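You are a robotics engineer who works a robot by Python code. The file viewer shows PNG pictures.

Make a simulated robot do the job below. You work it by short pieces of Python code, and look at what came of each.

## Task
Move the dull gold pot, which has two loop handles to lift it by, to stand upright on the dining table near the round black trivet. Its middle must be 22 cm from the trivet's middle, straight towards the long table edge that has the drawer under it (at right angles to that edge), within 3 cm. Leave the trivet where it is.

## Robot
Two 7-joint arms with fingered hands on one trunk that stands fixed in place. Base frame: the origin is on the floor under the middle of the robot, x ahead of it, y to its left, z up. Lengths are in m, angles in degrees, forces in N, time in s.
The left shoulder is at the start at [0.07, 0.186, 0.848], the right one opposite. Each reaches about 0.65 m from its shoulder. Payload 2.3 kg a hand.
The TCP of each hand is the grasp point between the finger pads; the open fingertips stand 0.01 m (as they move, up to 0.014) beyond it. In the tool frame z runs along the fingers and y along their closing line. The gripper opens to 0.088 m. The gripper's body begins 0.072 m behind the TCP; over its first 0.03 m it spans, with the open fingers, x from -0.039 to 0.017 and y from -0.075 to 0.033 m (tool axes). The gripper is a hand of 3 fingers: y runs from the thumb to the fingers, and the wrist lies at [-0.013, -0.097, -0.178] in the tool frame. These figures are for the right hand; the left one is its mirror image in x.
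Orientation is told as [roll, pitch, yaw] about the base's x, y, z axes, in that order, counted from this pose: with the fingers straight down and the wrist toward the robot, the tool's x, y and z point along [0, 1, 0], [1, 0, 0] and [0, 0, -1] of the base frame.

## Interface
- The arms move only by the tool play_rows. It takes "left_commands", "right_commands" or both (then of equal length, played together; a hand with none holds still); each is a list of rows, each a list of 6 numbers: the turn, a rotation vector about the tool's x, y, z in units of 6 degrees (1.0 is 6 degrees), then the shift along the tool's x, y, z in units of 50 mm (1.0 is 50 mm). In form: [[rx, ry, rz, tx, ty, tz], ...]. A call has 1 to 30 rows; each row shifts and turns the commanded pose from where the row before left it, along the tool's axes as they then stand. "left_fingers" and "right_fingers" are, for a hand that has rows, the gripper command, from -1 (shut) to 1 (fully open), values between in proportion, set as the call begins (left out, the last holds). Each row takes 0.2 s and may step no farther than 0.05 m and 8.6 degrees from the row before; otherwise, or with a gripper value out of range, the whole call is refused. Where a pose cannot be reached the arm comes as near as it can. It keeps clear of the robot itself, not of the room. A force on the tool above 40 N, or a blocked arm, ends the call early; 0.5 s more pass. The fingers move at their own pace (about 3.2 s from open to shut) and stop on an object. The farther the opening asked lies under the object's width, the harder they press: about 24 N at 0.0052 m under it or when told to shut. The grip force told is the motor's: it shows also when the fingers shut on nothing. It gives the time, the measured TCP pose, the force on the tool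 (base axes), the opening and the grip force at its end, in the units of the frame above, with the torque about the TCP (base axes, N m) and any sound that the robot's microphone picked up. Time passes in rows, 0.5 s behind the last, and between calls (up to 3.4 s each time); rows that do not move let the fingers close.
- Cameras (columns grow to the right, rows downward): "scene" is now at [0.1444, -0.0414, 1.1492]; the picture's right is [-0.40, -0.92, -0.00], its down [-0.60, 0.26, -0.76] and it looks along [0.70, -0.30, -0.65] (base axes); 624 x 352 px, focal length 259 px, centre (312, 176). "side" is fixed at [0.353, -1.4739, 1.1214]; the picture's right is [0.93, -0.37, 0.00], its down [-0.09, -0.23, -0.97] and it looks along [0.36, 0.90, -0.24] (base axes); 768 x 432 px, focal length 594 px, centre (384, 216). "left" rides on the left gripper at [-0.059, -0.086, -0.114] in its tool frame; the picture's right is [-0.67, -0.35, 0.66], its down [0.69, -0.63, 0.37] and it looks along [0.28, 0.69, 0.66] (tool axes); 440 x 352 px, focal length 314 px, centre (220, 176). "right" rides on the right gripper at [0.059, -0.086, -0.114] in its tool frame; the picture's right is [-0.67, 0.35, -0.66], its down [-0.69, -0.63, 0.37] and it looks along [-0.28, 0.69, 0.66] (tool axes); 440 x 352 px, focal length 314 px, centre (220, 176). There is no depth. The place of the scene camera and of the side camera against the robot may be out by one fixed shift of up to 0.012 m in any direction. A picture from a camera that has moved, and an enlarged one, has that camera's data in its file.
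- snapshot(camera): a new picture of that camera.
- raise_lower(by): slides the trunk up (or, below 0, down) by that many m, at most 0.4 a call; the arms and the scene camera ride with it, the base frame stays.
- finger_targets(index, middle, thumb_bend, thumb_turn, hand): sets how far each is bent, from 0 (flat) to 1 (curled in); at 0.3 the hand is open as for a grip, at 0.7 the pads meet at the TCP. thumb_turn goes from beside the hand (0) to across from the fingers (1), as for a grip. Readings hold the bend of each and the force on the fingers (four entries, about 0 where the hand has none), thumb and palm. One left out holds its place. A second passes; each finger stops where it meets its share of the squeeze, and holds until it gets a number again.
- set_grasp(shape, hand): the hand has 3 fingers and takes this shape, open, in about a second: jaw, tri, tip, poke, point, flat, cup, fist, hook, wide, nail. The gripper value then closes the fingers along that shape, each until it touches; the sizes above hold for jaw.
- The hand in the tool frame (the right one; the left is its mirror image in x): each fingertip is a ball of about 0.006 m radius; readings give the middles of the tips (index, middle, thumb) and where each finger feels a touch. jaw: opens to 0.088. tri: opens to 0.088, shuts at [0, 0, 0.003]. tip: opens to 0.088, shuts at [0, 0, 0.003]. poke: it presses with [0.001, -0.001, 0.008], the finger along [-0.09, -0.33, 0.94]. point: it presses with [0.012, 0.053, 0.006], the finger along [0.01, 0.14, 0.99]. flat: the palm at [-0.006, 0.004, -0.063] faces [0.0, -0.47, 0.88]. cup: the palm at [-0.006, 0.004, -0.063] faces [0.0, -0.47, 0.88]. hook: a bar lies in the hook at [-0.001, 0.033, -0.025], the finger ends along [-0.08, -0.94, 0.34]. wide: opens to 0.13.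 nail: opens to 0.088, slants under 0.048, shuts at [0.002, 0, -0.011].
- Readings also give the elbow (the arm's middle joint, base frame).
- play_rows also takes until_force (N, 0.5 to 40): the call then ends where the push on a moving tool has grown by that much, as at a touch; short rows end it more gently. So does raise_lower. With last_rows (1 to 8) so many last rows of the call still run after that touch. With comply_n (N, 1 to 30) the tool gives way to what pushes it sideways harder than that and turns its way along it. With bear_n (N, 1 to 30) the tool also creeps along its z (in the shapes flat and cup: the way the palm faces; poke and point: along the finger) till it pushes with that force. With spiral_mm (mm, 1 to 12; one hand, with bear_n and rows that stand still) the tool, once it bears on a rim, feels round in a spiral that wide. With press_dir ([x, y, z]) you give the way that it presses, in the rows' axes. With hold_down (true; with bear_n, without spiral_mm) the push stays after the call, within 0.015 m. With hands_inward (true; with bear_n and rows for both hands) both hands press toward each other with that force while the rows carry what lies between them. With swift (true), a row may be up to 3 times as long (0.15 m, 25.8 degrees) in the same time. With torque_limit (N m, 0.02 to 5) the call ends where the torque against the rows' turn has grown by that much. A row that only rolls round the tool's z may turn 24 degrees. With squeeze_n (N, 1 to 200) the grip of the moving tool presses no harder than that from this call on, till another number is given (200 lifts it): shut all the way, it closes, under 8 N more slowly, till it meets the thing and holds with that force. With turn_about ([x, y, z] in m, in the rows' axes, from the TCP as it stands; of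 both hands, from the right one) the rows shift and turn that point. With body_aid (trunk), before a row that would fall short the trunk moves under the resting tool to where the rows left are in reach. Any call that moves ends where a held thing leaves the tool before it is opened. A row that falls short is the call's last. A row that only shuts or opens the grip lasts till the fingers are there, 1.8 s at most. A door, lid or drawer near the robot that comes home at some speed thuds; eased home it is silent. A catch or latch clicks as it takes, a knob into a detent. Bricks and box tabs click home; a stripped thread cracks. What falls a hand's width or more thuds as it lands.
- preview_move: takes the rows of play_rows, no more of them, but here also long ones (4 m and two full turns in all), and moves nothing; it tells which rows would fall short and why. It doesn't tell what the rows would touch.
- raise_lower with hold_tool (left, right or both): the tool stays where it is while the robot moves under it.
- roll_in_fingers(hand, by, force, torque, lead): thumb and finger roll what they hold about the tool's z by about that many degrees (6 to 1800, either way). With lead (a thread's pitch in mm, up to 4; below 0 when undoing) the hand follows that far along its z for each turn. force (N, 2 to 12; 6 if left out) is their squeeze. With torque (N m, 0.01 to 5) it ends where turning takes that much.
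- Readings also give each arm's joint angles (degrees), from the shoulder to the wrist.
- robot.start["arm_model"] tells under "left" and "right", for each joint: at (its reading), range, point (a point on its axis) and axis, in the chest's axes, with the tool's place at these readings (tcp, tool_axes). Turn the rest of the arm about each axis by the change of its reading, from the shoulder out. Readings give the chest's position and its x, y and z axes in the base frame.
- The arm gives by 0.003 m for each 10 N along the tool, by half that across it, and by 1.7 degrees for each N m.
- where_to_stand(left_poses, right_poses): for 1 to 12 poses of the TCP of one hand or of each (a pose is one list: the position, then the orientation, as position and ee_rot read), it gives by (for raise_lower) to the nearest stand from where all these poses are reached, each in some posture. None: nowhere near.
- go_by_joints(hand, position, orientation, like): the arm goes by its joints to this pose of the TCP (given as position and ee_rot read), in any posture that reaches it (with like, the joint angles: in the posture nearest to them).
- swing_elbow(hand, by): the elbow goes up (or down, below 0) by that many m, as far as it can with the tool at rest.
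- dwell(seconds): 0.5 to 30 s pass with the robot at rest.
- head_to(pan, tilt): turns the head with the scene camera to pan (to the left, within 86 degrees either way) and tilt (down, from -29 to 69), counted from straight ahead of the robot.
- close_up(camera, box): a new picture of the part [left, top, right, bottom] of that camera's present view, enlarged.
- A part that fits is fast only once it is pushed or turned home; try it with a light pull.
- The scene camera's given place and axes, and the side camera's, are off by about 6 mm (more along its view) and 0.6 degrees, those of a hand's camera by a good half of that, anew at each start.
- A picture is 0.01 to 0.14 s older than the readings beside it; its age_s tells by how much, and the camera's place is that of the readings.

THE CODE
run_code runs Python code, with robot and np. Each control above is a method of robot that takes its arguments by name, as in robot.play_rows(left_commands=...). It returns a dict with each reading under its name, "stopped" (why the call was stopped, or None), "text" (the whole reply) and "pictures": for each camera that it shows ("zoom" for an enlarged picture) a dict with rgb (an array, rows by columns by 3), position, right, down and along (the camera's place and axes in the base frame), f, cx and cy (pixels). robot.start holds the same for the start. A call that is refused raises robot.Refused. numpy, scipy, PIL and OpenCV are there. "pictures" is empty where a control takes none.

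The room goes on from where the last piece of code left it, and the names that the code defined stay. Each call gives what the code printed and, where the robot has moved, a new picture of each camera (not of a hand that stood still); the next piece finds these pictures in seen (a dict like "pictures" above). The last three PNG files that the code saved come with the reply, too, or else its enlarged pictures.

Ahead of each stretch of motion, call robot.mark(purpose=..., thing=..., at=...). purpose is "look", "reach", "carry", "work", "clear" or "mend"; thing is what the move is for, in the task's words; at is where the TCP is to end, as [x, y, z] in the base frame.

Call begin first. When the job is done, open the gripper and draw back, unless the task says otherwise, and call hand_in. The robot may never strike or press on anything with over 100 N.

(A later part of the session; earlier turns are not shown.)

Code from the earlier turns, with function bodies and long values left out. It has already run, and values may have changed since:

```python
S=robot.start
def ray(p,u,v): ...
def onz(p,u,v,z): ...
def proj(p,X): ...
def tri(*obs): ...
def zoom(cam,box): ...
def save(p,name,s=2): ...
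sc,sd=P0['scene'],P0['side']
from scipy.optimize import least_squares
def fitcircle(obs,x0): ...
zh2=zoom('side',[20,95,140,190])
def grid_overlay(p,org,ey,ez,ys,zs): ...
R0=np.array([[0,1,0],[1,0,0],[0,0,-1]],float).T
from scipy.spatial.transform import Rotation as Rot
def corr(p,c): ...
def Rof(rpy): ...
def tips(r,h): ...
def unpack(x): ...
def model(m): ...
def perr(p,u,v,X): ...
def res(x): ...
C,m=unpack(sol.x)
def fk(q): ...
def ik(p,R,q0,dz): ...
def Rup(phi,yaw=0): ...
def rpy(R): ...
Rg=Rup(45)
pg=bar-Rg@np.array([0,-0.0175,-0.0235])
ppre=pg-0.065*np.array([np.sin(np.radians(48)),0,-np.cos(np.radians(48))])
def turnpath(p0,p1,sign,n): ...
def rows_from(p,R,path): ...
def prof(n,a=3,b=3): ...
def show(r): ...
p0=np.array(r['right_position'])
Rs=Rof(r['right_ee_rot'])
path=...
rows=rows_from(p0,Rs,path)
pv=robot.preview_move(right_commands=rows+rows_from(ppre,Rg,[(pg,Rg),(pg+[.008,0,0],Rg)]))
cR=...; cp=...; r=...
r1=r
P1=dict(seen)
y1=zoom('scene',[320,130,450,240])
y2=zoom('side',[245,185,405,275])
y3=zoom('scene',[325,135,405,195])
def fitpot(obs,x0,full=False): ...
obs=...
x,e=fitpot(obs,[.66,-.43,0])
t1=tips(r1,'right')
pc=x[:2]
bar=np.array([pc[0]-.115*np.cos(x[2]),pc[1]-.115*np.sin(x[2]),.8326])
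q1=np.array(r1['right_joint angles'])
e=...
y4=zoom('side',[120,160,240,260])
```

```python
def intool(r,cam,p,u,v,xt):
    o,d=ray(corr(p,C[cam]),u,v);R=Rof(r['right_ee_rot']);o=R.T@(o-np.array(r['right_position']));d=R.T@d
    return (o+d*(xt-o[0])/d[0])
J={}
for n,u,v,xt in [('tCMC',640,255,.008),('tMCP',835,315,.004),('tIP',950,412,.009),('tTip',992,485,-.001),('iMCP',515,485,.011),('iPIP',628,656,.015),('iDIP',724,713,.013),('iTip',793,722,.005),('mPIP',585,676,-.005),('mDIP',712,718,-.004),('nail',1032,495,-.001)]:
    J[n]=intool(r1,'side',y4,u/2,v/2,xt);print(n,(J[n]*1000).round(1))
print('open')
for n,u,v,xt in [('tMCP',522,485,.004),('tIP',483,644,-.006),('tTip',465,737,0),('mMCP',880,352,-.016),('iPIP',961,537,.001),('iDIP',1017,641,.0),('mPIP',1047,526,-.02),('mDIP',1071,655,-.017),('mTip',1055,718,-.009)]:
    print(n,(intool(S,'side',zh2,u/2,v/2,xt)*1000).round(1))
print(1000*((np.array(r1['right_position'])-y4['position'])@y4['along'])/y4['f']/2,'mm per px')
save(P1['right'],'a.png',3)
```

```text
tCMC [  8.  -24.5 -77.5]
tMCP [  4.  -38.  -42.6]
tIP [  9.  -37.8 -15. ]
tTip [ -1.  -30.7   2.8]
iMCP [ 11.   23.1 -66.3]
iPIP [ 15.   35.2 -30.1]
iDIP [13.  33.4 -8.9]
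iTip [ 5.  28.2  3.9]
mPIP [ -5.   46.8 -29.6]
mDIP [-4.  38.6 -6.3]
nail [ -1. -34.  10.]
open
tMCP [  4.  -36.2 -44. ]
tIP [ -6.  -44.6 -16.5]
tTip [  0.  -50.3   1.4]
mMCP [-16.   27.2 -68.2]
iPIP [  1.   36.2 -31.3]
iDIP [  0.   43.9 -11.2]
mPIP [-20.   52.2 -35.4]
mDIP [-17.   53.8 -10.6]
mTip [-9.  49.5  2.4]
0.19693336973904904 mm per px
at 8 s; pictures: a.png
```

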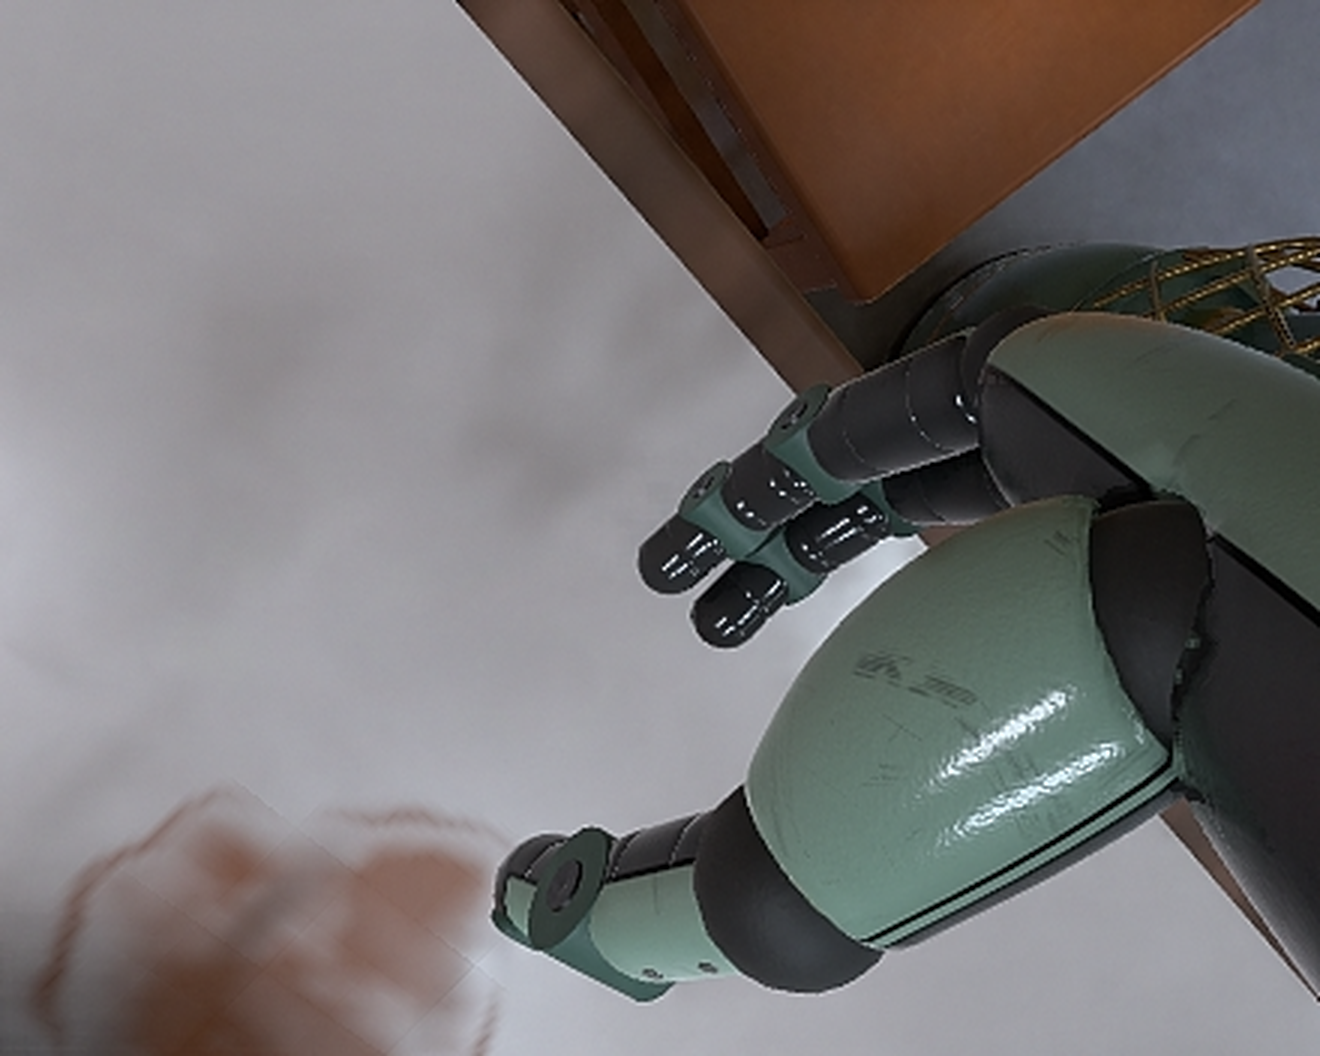

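```python
def segd(p,a,b):
    a,b,p=map(np.array,(a,b,p));t=np.clip((p-a)@(b-a)/((b-a)@(b-a)),0,1);return np.linalg.norm(p-a-t*(b-a))
TH=dict(MCP=(-33.5,-43),IP=(-30.8,-15),tip=(-22.3,2.2),nail=(-25.3,10),mPIP=(33,-25.4),f=(6,3))
def clear(b,phi,TH=TH):
    s,c=np.sin(np.radians(phi)),np.cos(np.radians(phi));M=np.array([[-c,s],[-s,-c]])
    W={k:M@(np.array(v)-b) for k,v in TH.items()}
    cb=min(segd((0,0),W['MCP'],W['IP'])-7,segd((0,0),W['IP'],W['tip'])-6.5)-3.5
    cf=np.linalg.norm(W['f'])-9.5
    prof_=[(25,8),(33,2),(42,-56)]
    cr=min(segd((25,8),W['IP'],W['tip'])-6.5,*[segd(W['nail'],prof_[i],prof_[i+1]) for i in (0,1)],*[segd(W['tip'],prof_[i],prof_[i+1])-7.5 for i in (0,1)])
    return np.round([cb,cf,cr,W['mPIP'][1]-7+60.5],1),W['tip'].round(1)
for z in (14,8,2,-4,-10,-16,-22,-26,-28):
    y=max(np.arange(-24,-4,.5),key=lambda y:min(clear(np.array([y,z]),65)[0]));print(y,z,clear(np.array([y,z]),65))
for phi,yaw in ((65,0),(65,2),(65,4),(66,3)):
    Rq=Rup(phi,yaw);pa=bar-Rq@np.array([-.0005,-.009,.022]);pb=bar-Rq@np.array([-.0005,-.020,-.028])
    print(phi,yaw,ik(pb,Rq,q1,.15)[0].round(),robot.preview_move(right_commands=rows_from(cp,cR,[(pa,Rq),(pb,Rq),(pb+[.004,0,0],Rq)]))['text'].split('\n')[0])
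```

```text
-8.0 14 (array([ 8.5,  8.3, 23.3, 33. ]), array([-4.7, 17.9]))
-8.0 8 (array([ 5.4,  5.4, 17.3, 30.5]), array([ 0.8, 15.4]))
-8.0 2 (array([ 4.3,  4.5, 11.3, 27.9]), array([ 6.2, 12.9]))
-8.0 -4 (array([ 5.6,  6.2,  5.3, 25.4]), array([11.7, 10.3]))
-13.0 -10 (array([ 3.7, 13.5,  3.6, 18.3]), array([15. ,  3.3]))
-16.0 -16 (array([ 3.7, 19.6,  4. , 13.1]), array([19.2, -2. ]))
-18.5 -22 (array([ 2.4, 25.5,  2.5,  8.3]), array([23.5, -6.8]))
-21.0 -26 (array([ 0.3, 30.1,  0.6,  4.3]), array([ 26.1, -10.7]))
-21.5 -28 (array([ 0. , 31.9, -0.1,  3. ]), array([ 27.7, -12. ]))
65 0 [  99.   26.  -35.   31. -125.   53.  -54.] every row is in reach
65 2 [  98.   28.  -34.   28. -125.   55.  -55.] every row is in reach
65 4 [  96.   29.  -34.   24. -125.   57.  -55.] every row is in reach
66 3 [  99.   28.  -33.   29. -124.   54.  -57.] every row is in reach
at 8 s; pictures: scene, side
```

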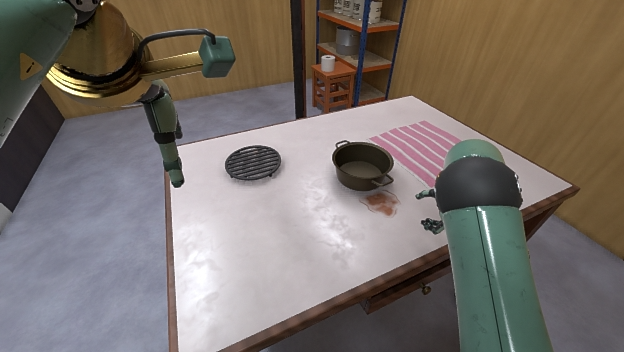

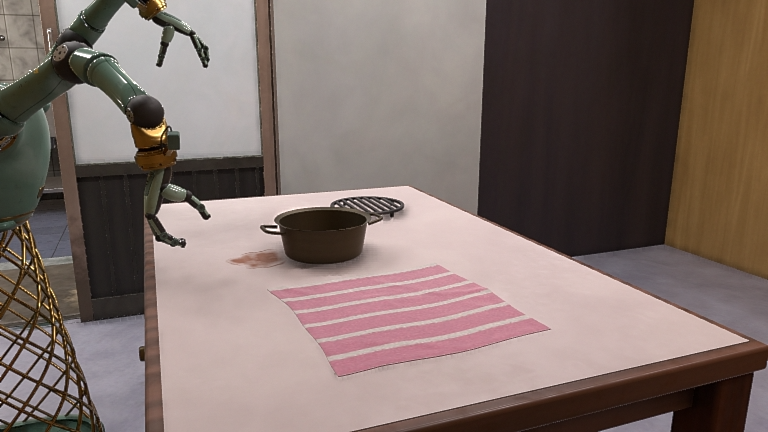

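```python
from scipy.spatial.transform import Slerp
def line(p1,R1,n,a=2,b=2):
    sl=Slerp([0,1],Rot.from_matrix([cR,R1]));return [(cp+(p1-cp)*t,sl(min(t,1)).as_matrix()) for t in prof(n,a,b)]
def go(path,**k):
    global cp,cR
    r=robot.play_rows(right_commands=rows_from(cp,cR,path),**k)
    if r['stopped']: cp,cR=np.array(r['right_position']),Rof(r['right_ee_rot'])
    else: cp,cR=path[-1][0].copy(),path[-1][1].copy()
    show(r);return r
Rg=Rup(65,2)
def at(by,bz): return bar-Rg@np.array([-.0005,by/1000,bz/1000])
robot.mark(purpose='reach',thing='dull gold pot (near loop handle)',at=[float(v) for v in at(-20,-27)])
r=go(line(at(-8,18),Rg,8),right_fingers=-0.26)
r=robot.finger_targets(index=0.7,middle=0.7,hand='right');show(r);r2=r
def views(X,w=45):
    u,v=proj(corr(sd,C['side']),X);a=zoom('side',[int(u-w),int(v-w*.7),int(u+w),int(v+w*.7)])
    s=robot.snapshot(camera='scene')['pictures']['scene'];u,v=proj(corr(s,C['scene']),X);b=zoom('scene',[int(u-w),int(v-w*.6),int(u+w),int(v+w*.6)])
    save(a,'a.png',2);save(b,'b.png',2);return a,b
v1,v2=views(bar+[-.01,0,0],55)
```

```text
stopped None t 10.6
   right_position [0.5141, -0.4466, 0.8332]
   right_ee_rot [0.7, 65.1, -177.3]
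   right_ft_force [-0.5, 0.6, -1.0]
   right_torque [-0.01, 0.03, 0.0]
   right_width 0.0336
   right_grip_force 0.1
   right_shape jaw
   right_bend [0.55, 0.56, 0.54, 1.0]
   right_finger forces [0.1, 0.0, 0.1, 0.1, 0.1, 0.0]
   right_fingertips [[0.0046, 0.0224, 0.0027], [-0.0094, 0.0224, 0.003], [-0.0006, -0.0235, 0.0025]]
   right_joint angles [119.6, 23.8, -36.2, 60.2, -125.4, 46.5, -70.9]
   right_elbow [0.2538, -0.2922, 1.0858]
   chest position [0.0046, -0.0024, 0.9982]
stopped None t 11.8
   right_position [0.5138, -0.4455, 0.8329]
   right_ee_rot [0.7, 65.1, -177.3]
   right_ft_force [0.3, 0.8, 0.4]
   right_mean force [0.11, 0.04, 0.12]
   right_torque [0.0, -0.02, 0.02]
   right_width 0.0141
   right_grip_force 0.0
   right_shape fingers
   right_bend [0.7, 0.7, 0.55, 1.0]
   right_finger forces [0.0, 0.0, 0.0, 0.0, 0.1, 0.1]
   right_fingertips [[0.0053, 0.0063, 0.0025], [-0.009, 0.0059, 0.0033], [-0.0006, -0.0235, 0.0025]]
   right_joint angles [119.8, 23.7, -36.3, 60.6, -125.4, 46.4, -71.0]
   right_elbow [0.254, -0.2879, 1.0848]
   chest position [0.0045, -0.0024, 0.9982]
at 12 s; pictures: scene, right, side, a.png, b.png
```

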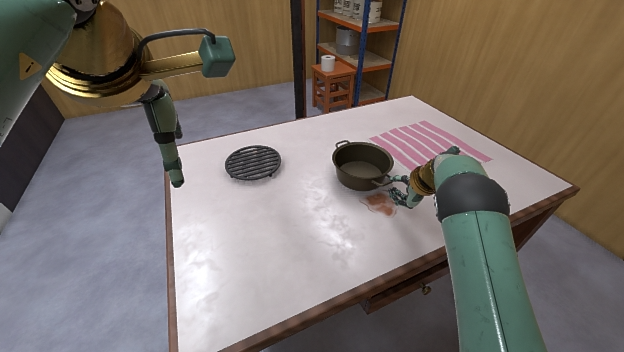

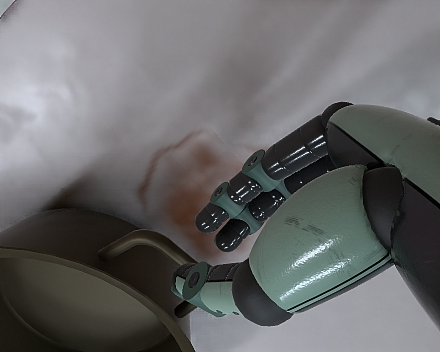

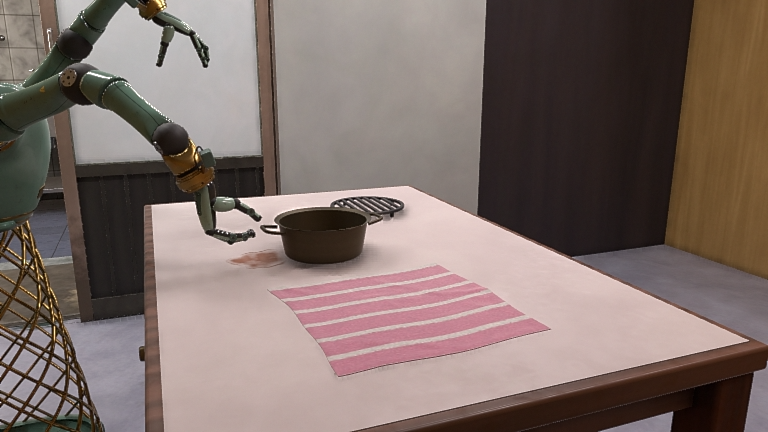

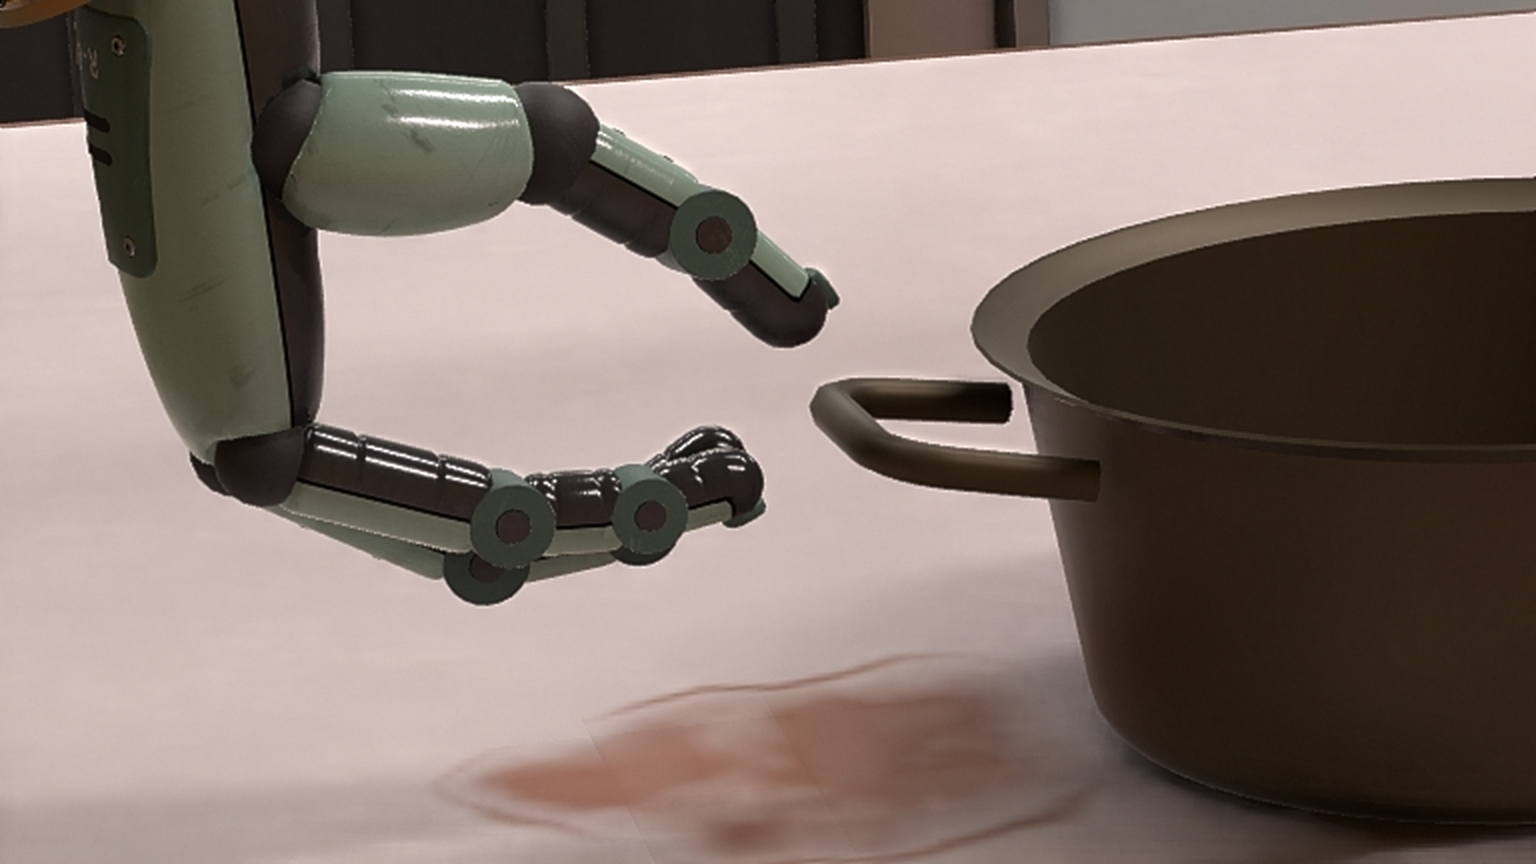

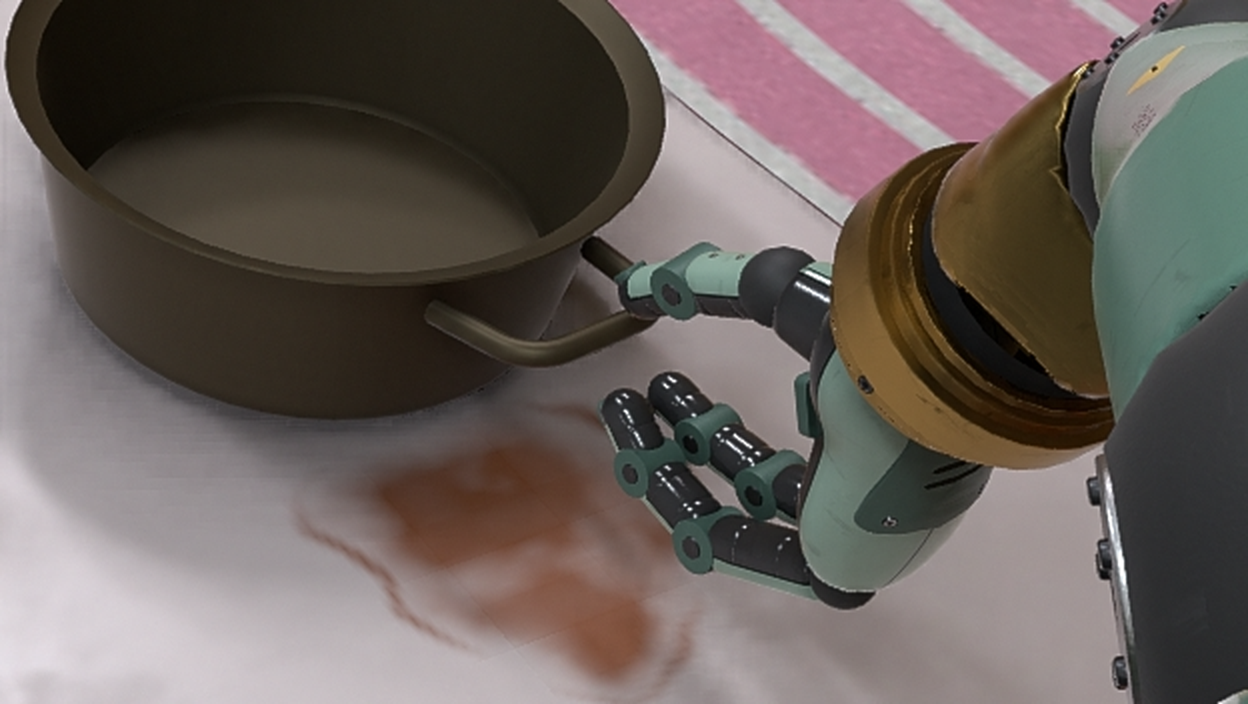

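```python
A,B=corr(v1,C['side']),corr(v2,C['scene'])
t2=tips(r2,'right')
meas=[tri((A,728/2,483/2),(B,671/2,395/2)),tri((A,711/2,460/2),(B,623/2,411/2)),tri((A,786/2,307/2),(B,642/2,293/2))]
off=np.mean([a[0]-t for a,t in zip(meas,t2)],0)
for a,t in zip(meas,t2): print(a,t.round(4))
print('off',off)
rl=tri((A,1009/2,403/2),(B,431/2,311/2));rr=tri((A,1098/2,481/2),(B,590/2,246/2));cl=tri((A,832/2,398/2),(B,543/2,355/2));print(rl,rr,cl)
bm=tri((A,848/2,427/2),(B,596/2,340/2));print('bar mid',bm,bm[0]-off,bar)
H=corr(seen['right'],C['right']);print(tri((A,1009/2,403/2),(H,102,256)),tri((A,1098/2,481/2),(H,178,313)))
for n,u,v,xt in [('tCMC',305,135,.008),('tMCP',545,143,.004),('tIP',713,234,.009),('tTip',786,307,-.001),('iMCP',258,465,.011),('iPIP',513,527,.015),('iDIP',650,516,.013),('iTip',728,483,.005),('mPIP',486,563,-.005),('nail',836,303,-.001),('bar',848,427,0)]:
    print(n,(intool(r2,'side',v1,u/2,v/2,xt)*1000).round(1))
print(cp,r2['right_position'])
```

```text
(array([ 0.5148, -0.4503,  0.827 ]), [0.0002, 0.0002]) [ 0.5136 -0.4508  0.8262]
(array([ 0.5147, -0.4358,  0.8271]), [0.0, 0.0]) [ 0.514  -0.4365  0.8261]
(array([ 0.5264, -0.4441,  0.8532]), [0.0001, 0.0001]) [ 0.5259 -0.4444  0.8532]
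off [0.00079273 0.00050847 0.00062229]
(array([ 0.5664, -0.4149,  0.8259]), [0.0003, 0.0003]) (array([ 0.5699, -0.4672,  0.8263]), [0.0, 0.0]) (array([ 0.5356, -0.4259,  0.8325]), [0.0004, 0.0004])
bar mid (array([ 0.5352, -0.4418,  0.8318]), [0.0004, 0.0004]) [ 0.53440727 -0.44230847  0.83117771] [ 0.53388527 -0.4433207   0.8326    ]
(array([ 0.5549, -0.4736,  0.842 ]), [0.0003, 0.0003]) (array([ 0.5834, -0.4014,  0.8072]), [0.0004, 0.0004])
tCMC [  8.  -25.7 -78.2]
tMCP [  4.  -36.2 -43.2]
tIP [  9.  -32.1 -15. ]
tTip [ -1.  -23.6   2.9]
iMCP [ 11.   23.8 -66.9]
iPIP [ 15.   20.1 -28.3]
iDIP [13.  12.2 -8.5]
iTip [5.  4.8 3.3]
mPIP [ -5.   30.6 -24.9]
nail [ -1.  -26.8  10.2]
bar [ 0.  -8.9 19.3]
[ 0.51422023 -0.44450772  0.83295667] [0.5138, -0.4455, 0.8329]
at 12 s; pictures: none, as the robot has not moved
```

```python
bar=np.array([0.5346,-0.4422,0.8319])
path=[(at(y,z),Rg) for y,z in [(-8.3,14),(-8.5,8),(-8.7,2),(-9.8,-4),(-13.5,-10),(-17,-16),(-19.3,-21.5),(-20.6,-25.5),(-21,-27.5)]]
r=go(path);r3=r
v1,v2=views(bar+[-.01,0,0],55)
```

```text
stopped None t 14.0
   right_position [0.5504, -0.4439, 0.803]
   right_ee_rot [0.7, 65.1, -177.3]
   right_ft_force [-2.0, -0.2, 1.9]
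   right_torque [0.02, 0.02, 0.01]
   right_width 0.0144
   right_grip_force 1.5
   right_shape fingers
   right_bend [0.7, 0.7, 0.55, 1.0]
   right_finger forces [0.0, 0.1, 0.1, 0.0, 3.1, 0.0]
   right_fingertips [[0.0053, 0.0063, 0.0025], [-0.009, 0.0059, 0.0033], [-0.0006, -0.0235, 0.0025]]
   right_touch [None, None, [-0.0001, -0.0256, -0.0224]]
   right_joint angles [102.1, 26.1, -34.2, 35.5, -124.4, 51.8, -58.7]
   right_elbow [0.2664, -0.2966, 1.0209]
   chest position [0.0039, -0.0021, 0.9983]
at 14 s; pictures: scene, right, side, a.png, b.png
```

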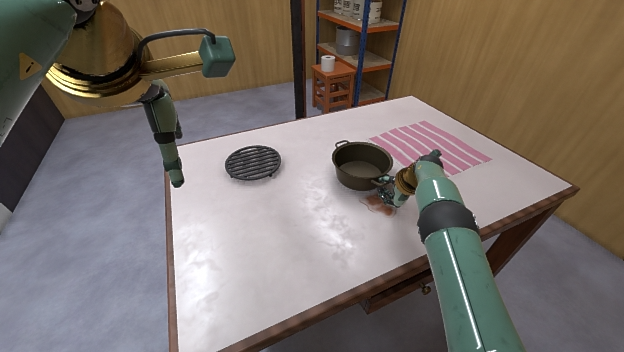

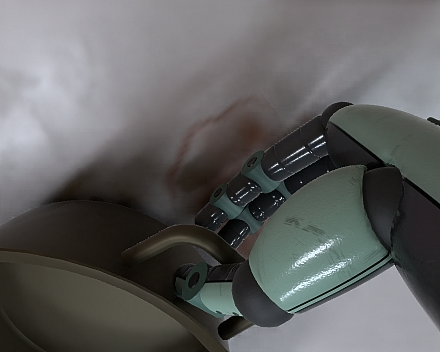

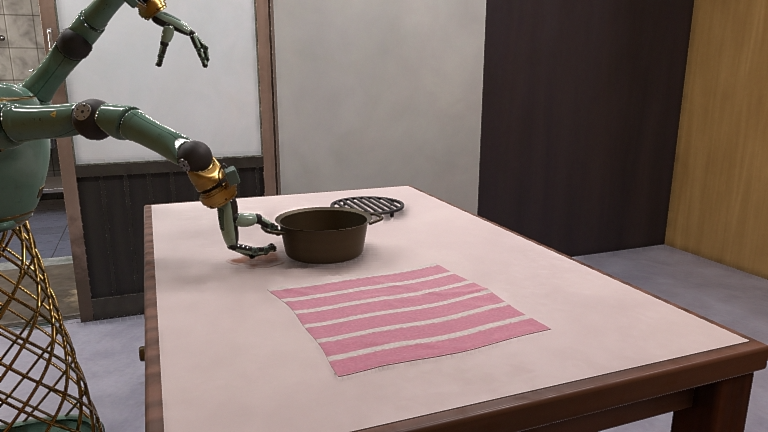

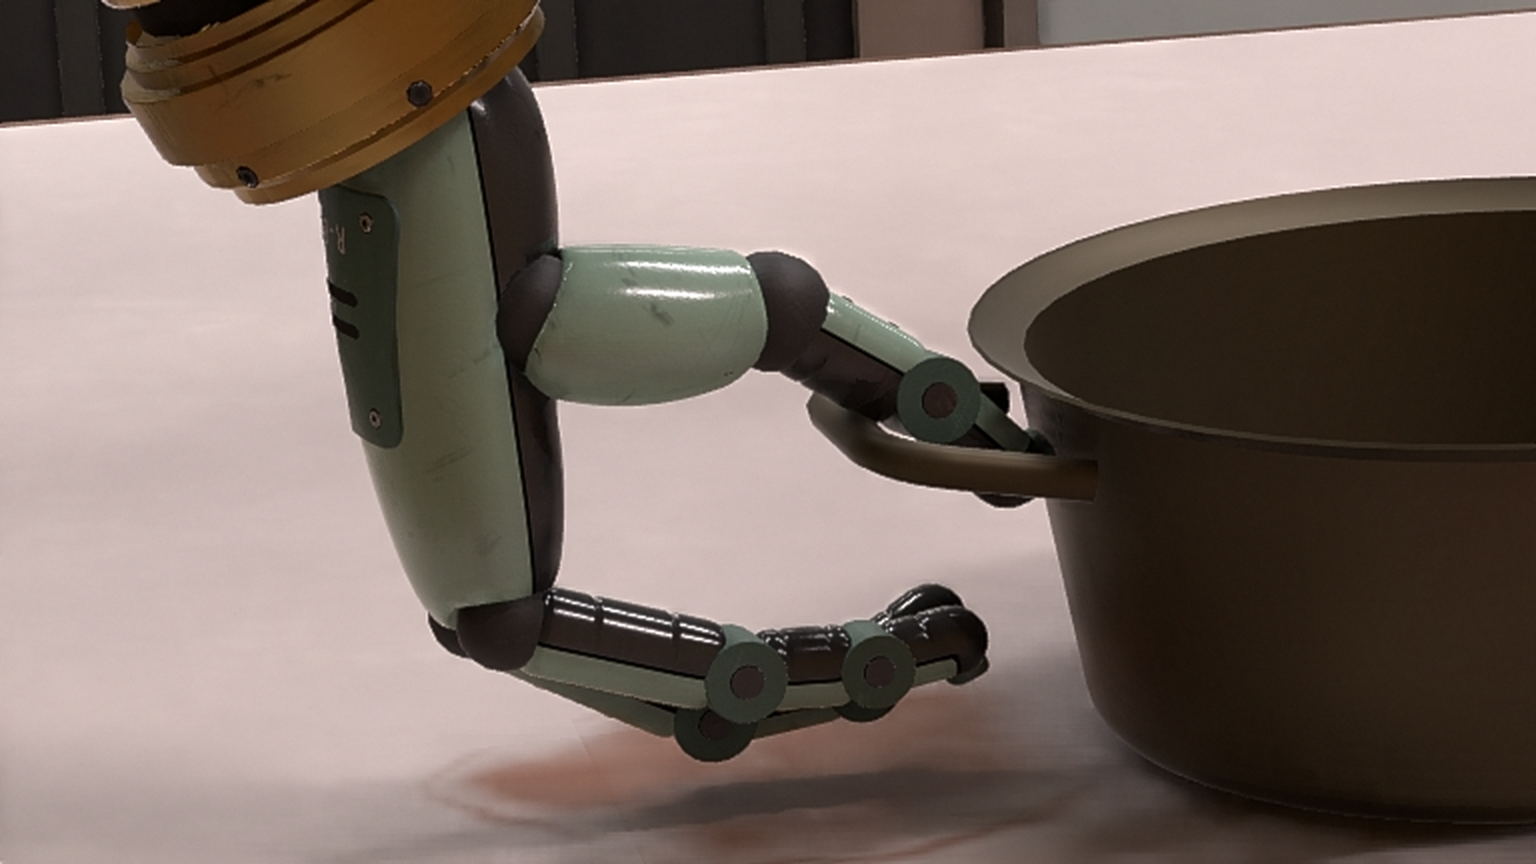

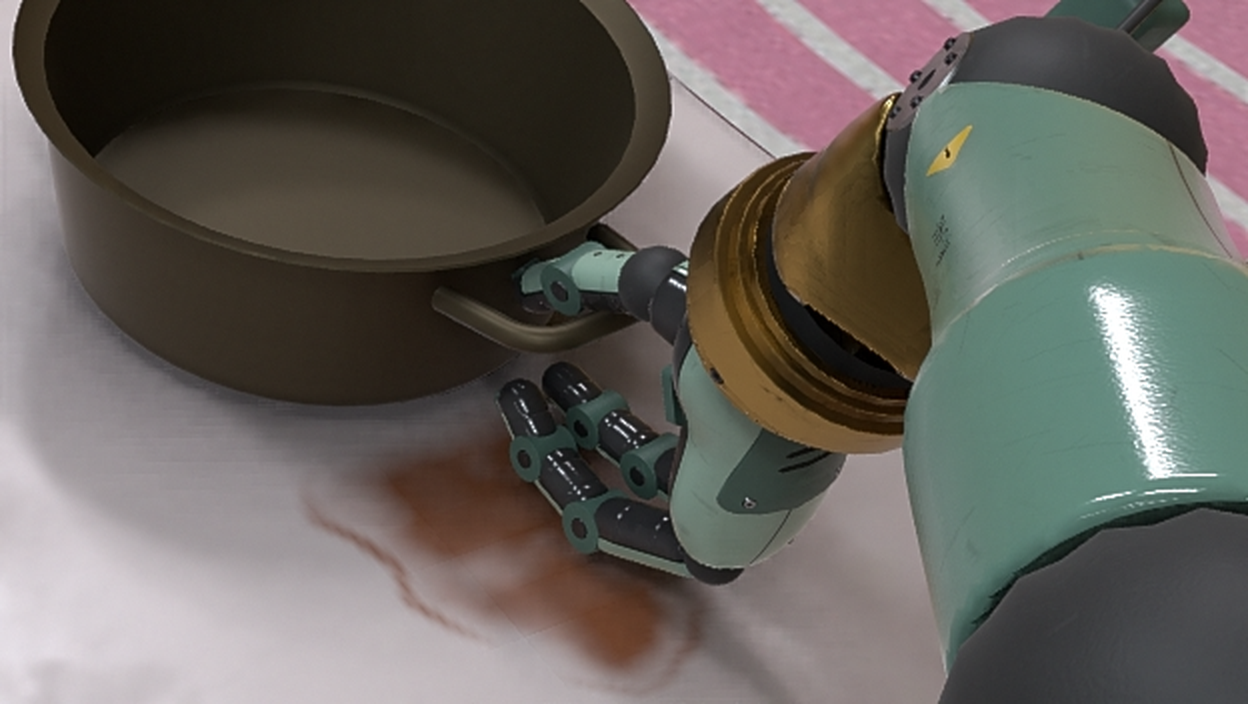

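```python
r=robot.finger_targets(index=0.83,middle=0.83,hand='right');show(r);r4=r
v1,v2=views(bar+[-.01,0,0],55)
```

```text
stopped None t 15.3
   right_position [0.5507, -0.4438, 0.803]
   right_ee_rot [0.7, 65.1, -177.3]
   right_ft_force [-0.9, -0.4, 1.8]
   right_mean force [-1.11, -0.29, 1.96]
   right_torque [0.01, 0.06, 0.0]
   right_width 0.0031
   right_grip_force 2.0
   right_shape fingers
   right_bend [0.78, 0.82, 0.6, 1.0]
   right_finger forces [0.1, 0.1, 0.0, 0.1, 4.0, 0.0]
   right_fingertips [[0.0041, -0.0075, -0.0076], [-0.0082, -0.0105, -0.0158], [-0.0006, -0.0235, 0.0025]]
   right_touch [None, None, [0.0009, -0.0249, -0.0231]]
   right_joint angles [102.1, 26.1, -34.2, 35.3, -124.4, 51.9, -58.6]
   right_elbow [0.2692, -0.2958, 1.0238]
   chest position [0.004, -0.0021, 0.9982]
at 15 s; pictures: scene, right, side, a.png, b.png
```

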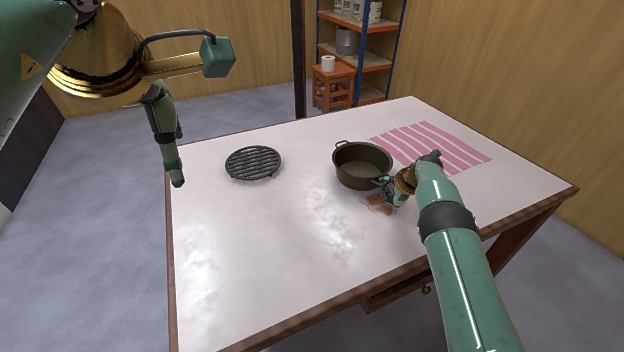

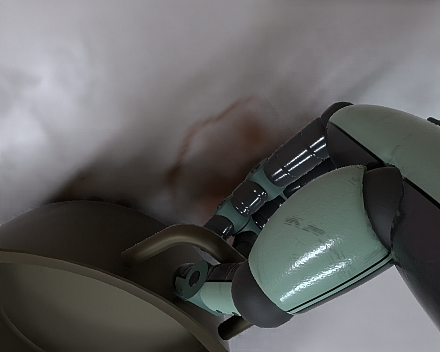

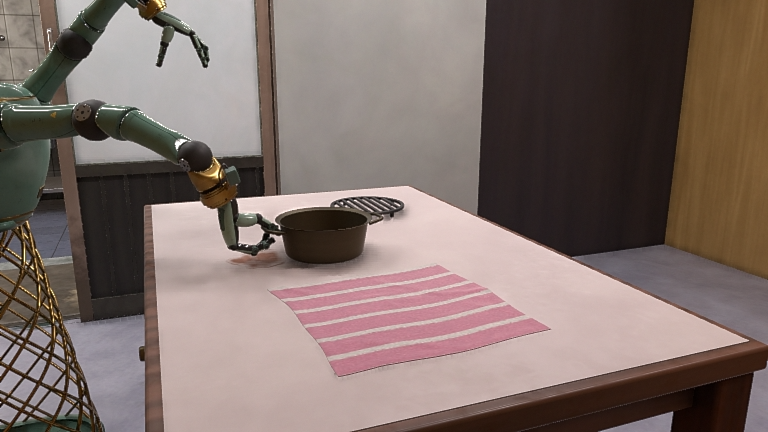

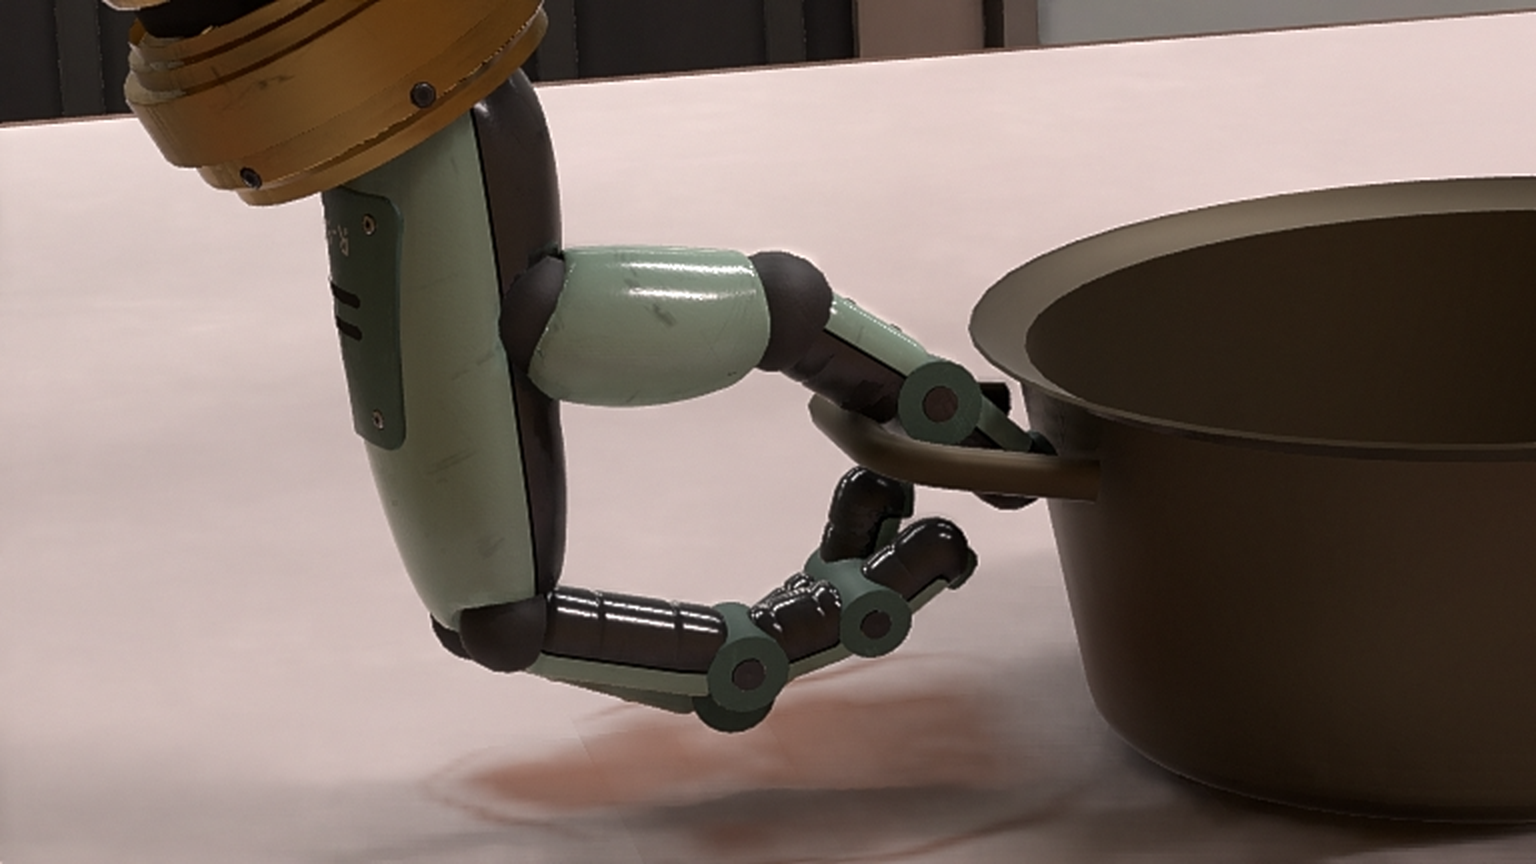

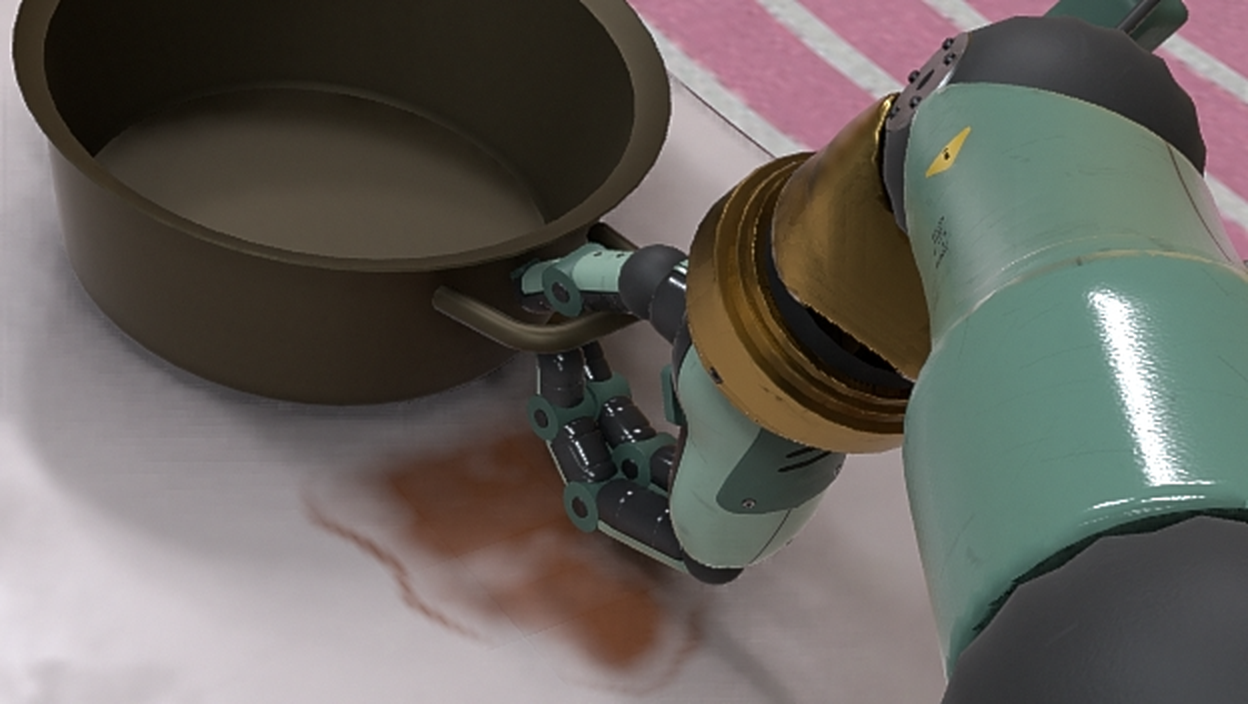

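```python
r=robot.finger_targets(index=0.92,middle=0.875,hand='right');show(r);r5=r
v1,v2=views(bar+[-.01,0,0],55)
```

```text
stopped None t 16.7
   right_position [0.5515, -0.4432, 0.8005]
   right_ee_rot [0.6, 65.1, -177.4]
   right_ft_force [-1.1, -1.0, -0.3]
   right_mean force [-0.25, 0.01, 0.66]
   right_torque [0.03, 0.01, -0.02]
   right_width 0.015
   right_grip_force 5.3
   right_shape fingers
   right_bend [0.87, 0.87, 0.45, 1.0]
   right_finger forces [4.8, 0.0, 0.0, 0.1, 5.8, 0.0]
   right_fingertips [[0.0044, -0.0137, -0.0257], [-0.0084, -0.0123, -0.0271], [-0.0001, -0.0239, 0.0017]]
   right_touch [[0.0061, -0.0202, -0.0224], None, [-0.0014, -0.0261, -0.0251]]
   right_joint angles [102.2, 26.1, -34.1, 35.5, -124.4, 51.8, -58.8]
   right_elbow [0.2707, -0.2983, 1.0231]
   chest position [0.0067, -0.0026, 0.9979]
at 17 s; pictures: scene, right, side, a.png, b.png
```

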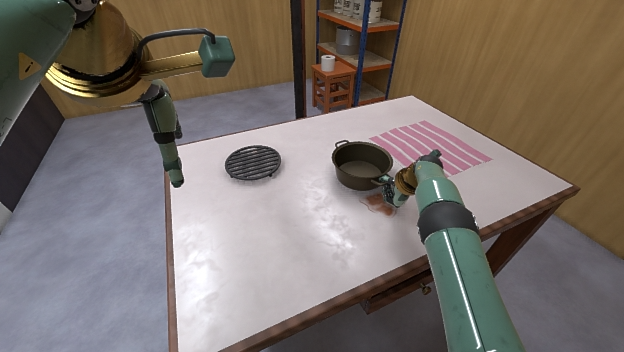

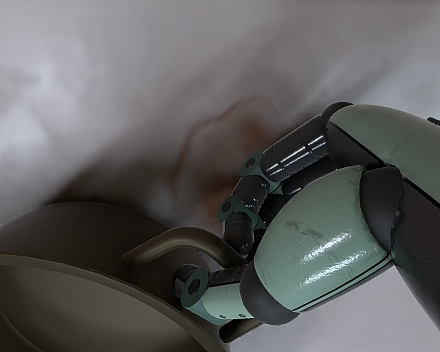

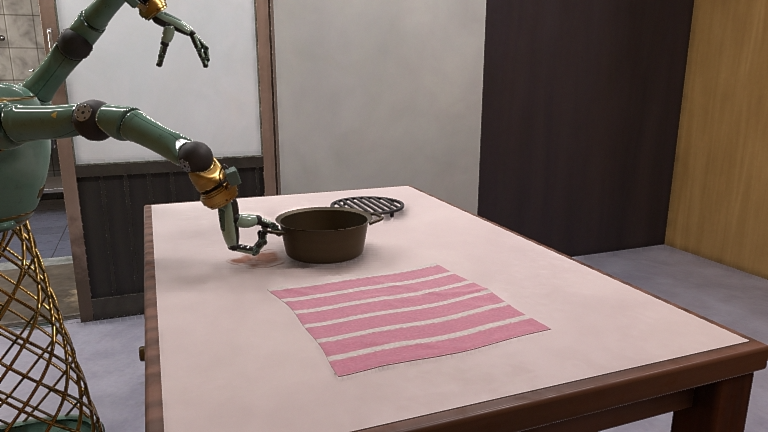

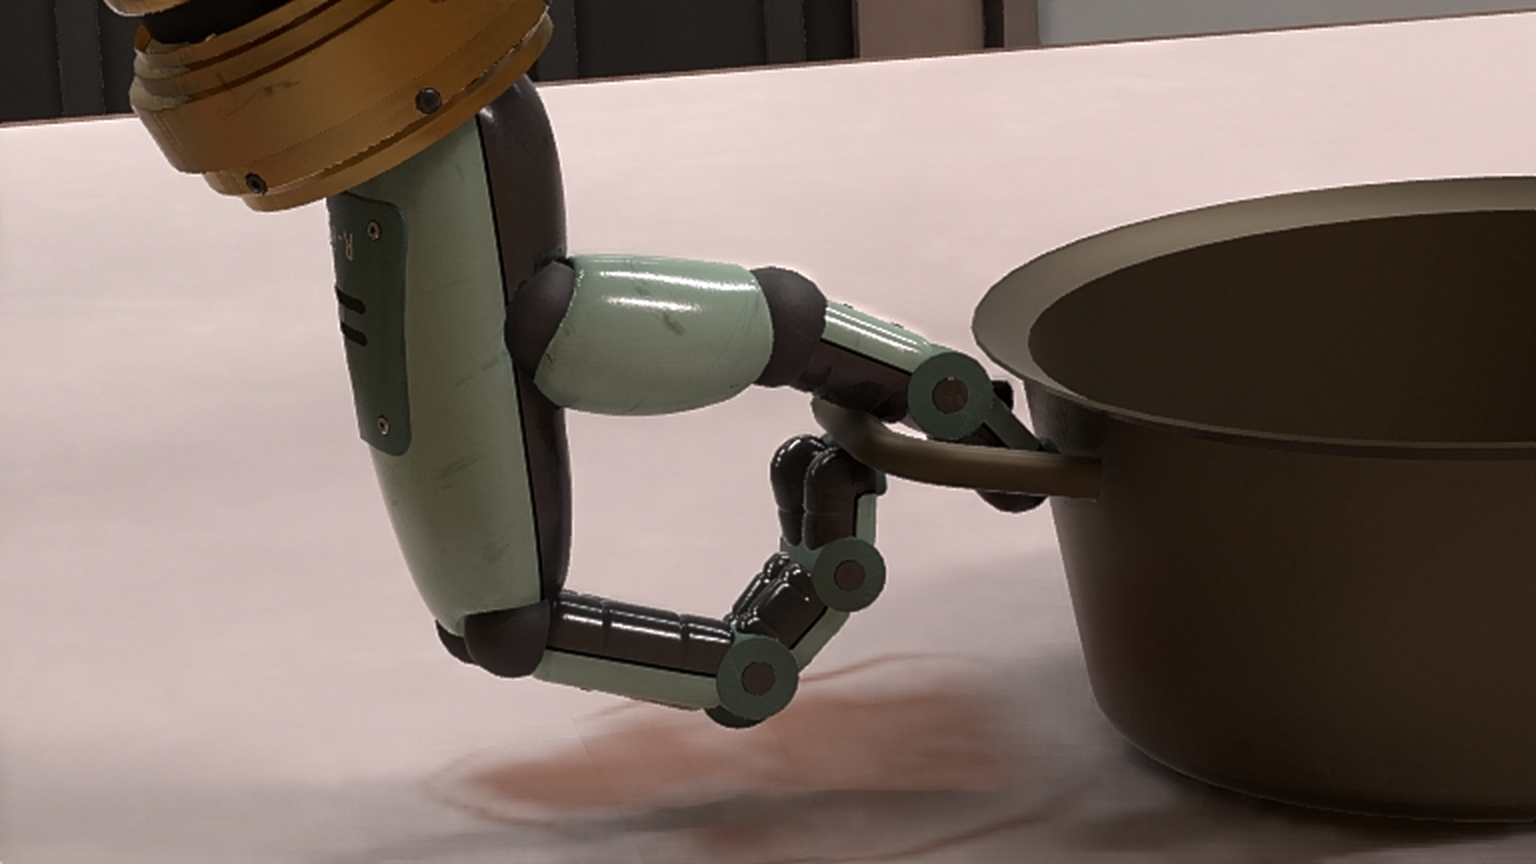

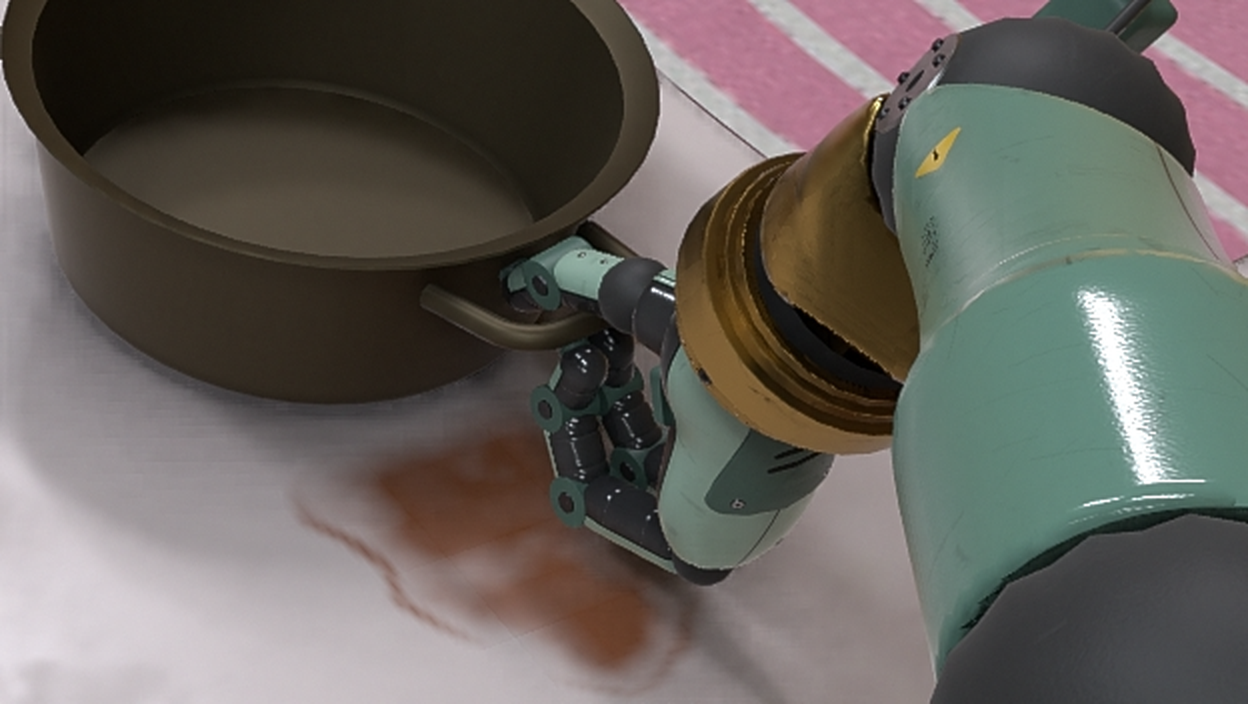

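```python
robot.mark(purpose='reach',thing='dull gold pot (near loop handle)',at=[float(v) for v in cp+[0,0,.0035]])
r=robot.finger_targets(index=0.87,middle=0.83,hand='right');show(r)
r=go([(cp+[0.0005,0,0.0035],cR)]);r6=r
v1,v2=views(bar+[-.01,0,0],55)
```

```text
stopped None t 18.0
   right_position [0.5513, -0.4428, 0.801]
   right_ee_rot [0.7, 65.1, -177.3]
   right_ft_force [0.5, 0.5, 1.5]
   right_mean force [-0.12, 0.24, 0.92]
   right_torque [-0.02, 0.0, -0.04]
   right_width 0.0139
   right_grip_force 0.8
   right_shape fingers
   right_bend [0.86, 0.83, 0.44, 1.0]
   right_finger forces [0.1, 0.0, 0.0, 0.0, 1.6, 0.0]
   right_fingertips [[0.0048, -0.0117, -0.0236], [-0.0088, -0.0104, -0.0192], [-0.0001, -0.0239, 0.0017]]
   right_touch [None, None, [-0.0008, -0.0265, -0.0222]]
   right_joint angles [101.9, 26.1, -34.2, 35.0, -124.4, 51.9, -58.5]
   right_elbow [0.2669, -0.2977, 1.0207]
   chest position [0.0054, -0.0021, 0.9986]
stopped None t 18.9
   right_position [0.5526, -0.4433, 0.8048]
   right_ee_rot [0.7, 65.1, -177.3]
   right_ft_force [-0.3, 0.1, 0.1]
   right_torque [0.0, 0.01, -0.02]
   right_width 0.0174
   right_grip_force 0.1
   right_shape fingers
   right_bend [0.89, 0.83, 0.44, 1.0]
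   right_finger forces [0.0, 0.0, 0.0, 0.1, 0.0, 0.0]
   right_fingertips [[0.0043, -0.0162, -0.0295], [-0.0088, -0.0104, -0.0192], [0.0004, -0.0227, 0.0015]]
   right_joint angles [102.2, 26.1, -34.5, 34.7, -124.6, 52.4, -58.1]
   right_elbow [0.2685, -0.2964, 1.0235]
   chest position [0.0057, -0.0024, 0.9986]
at 19 s; pictures: scene, right, side, a.png, b.png
```

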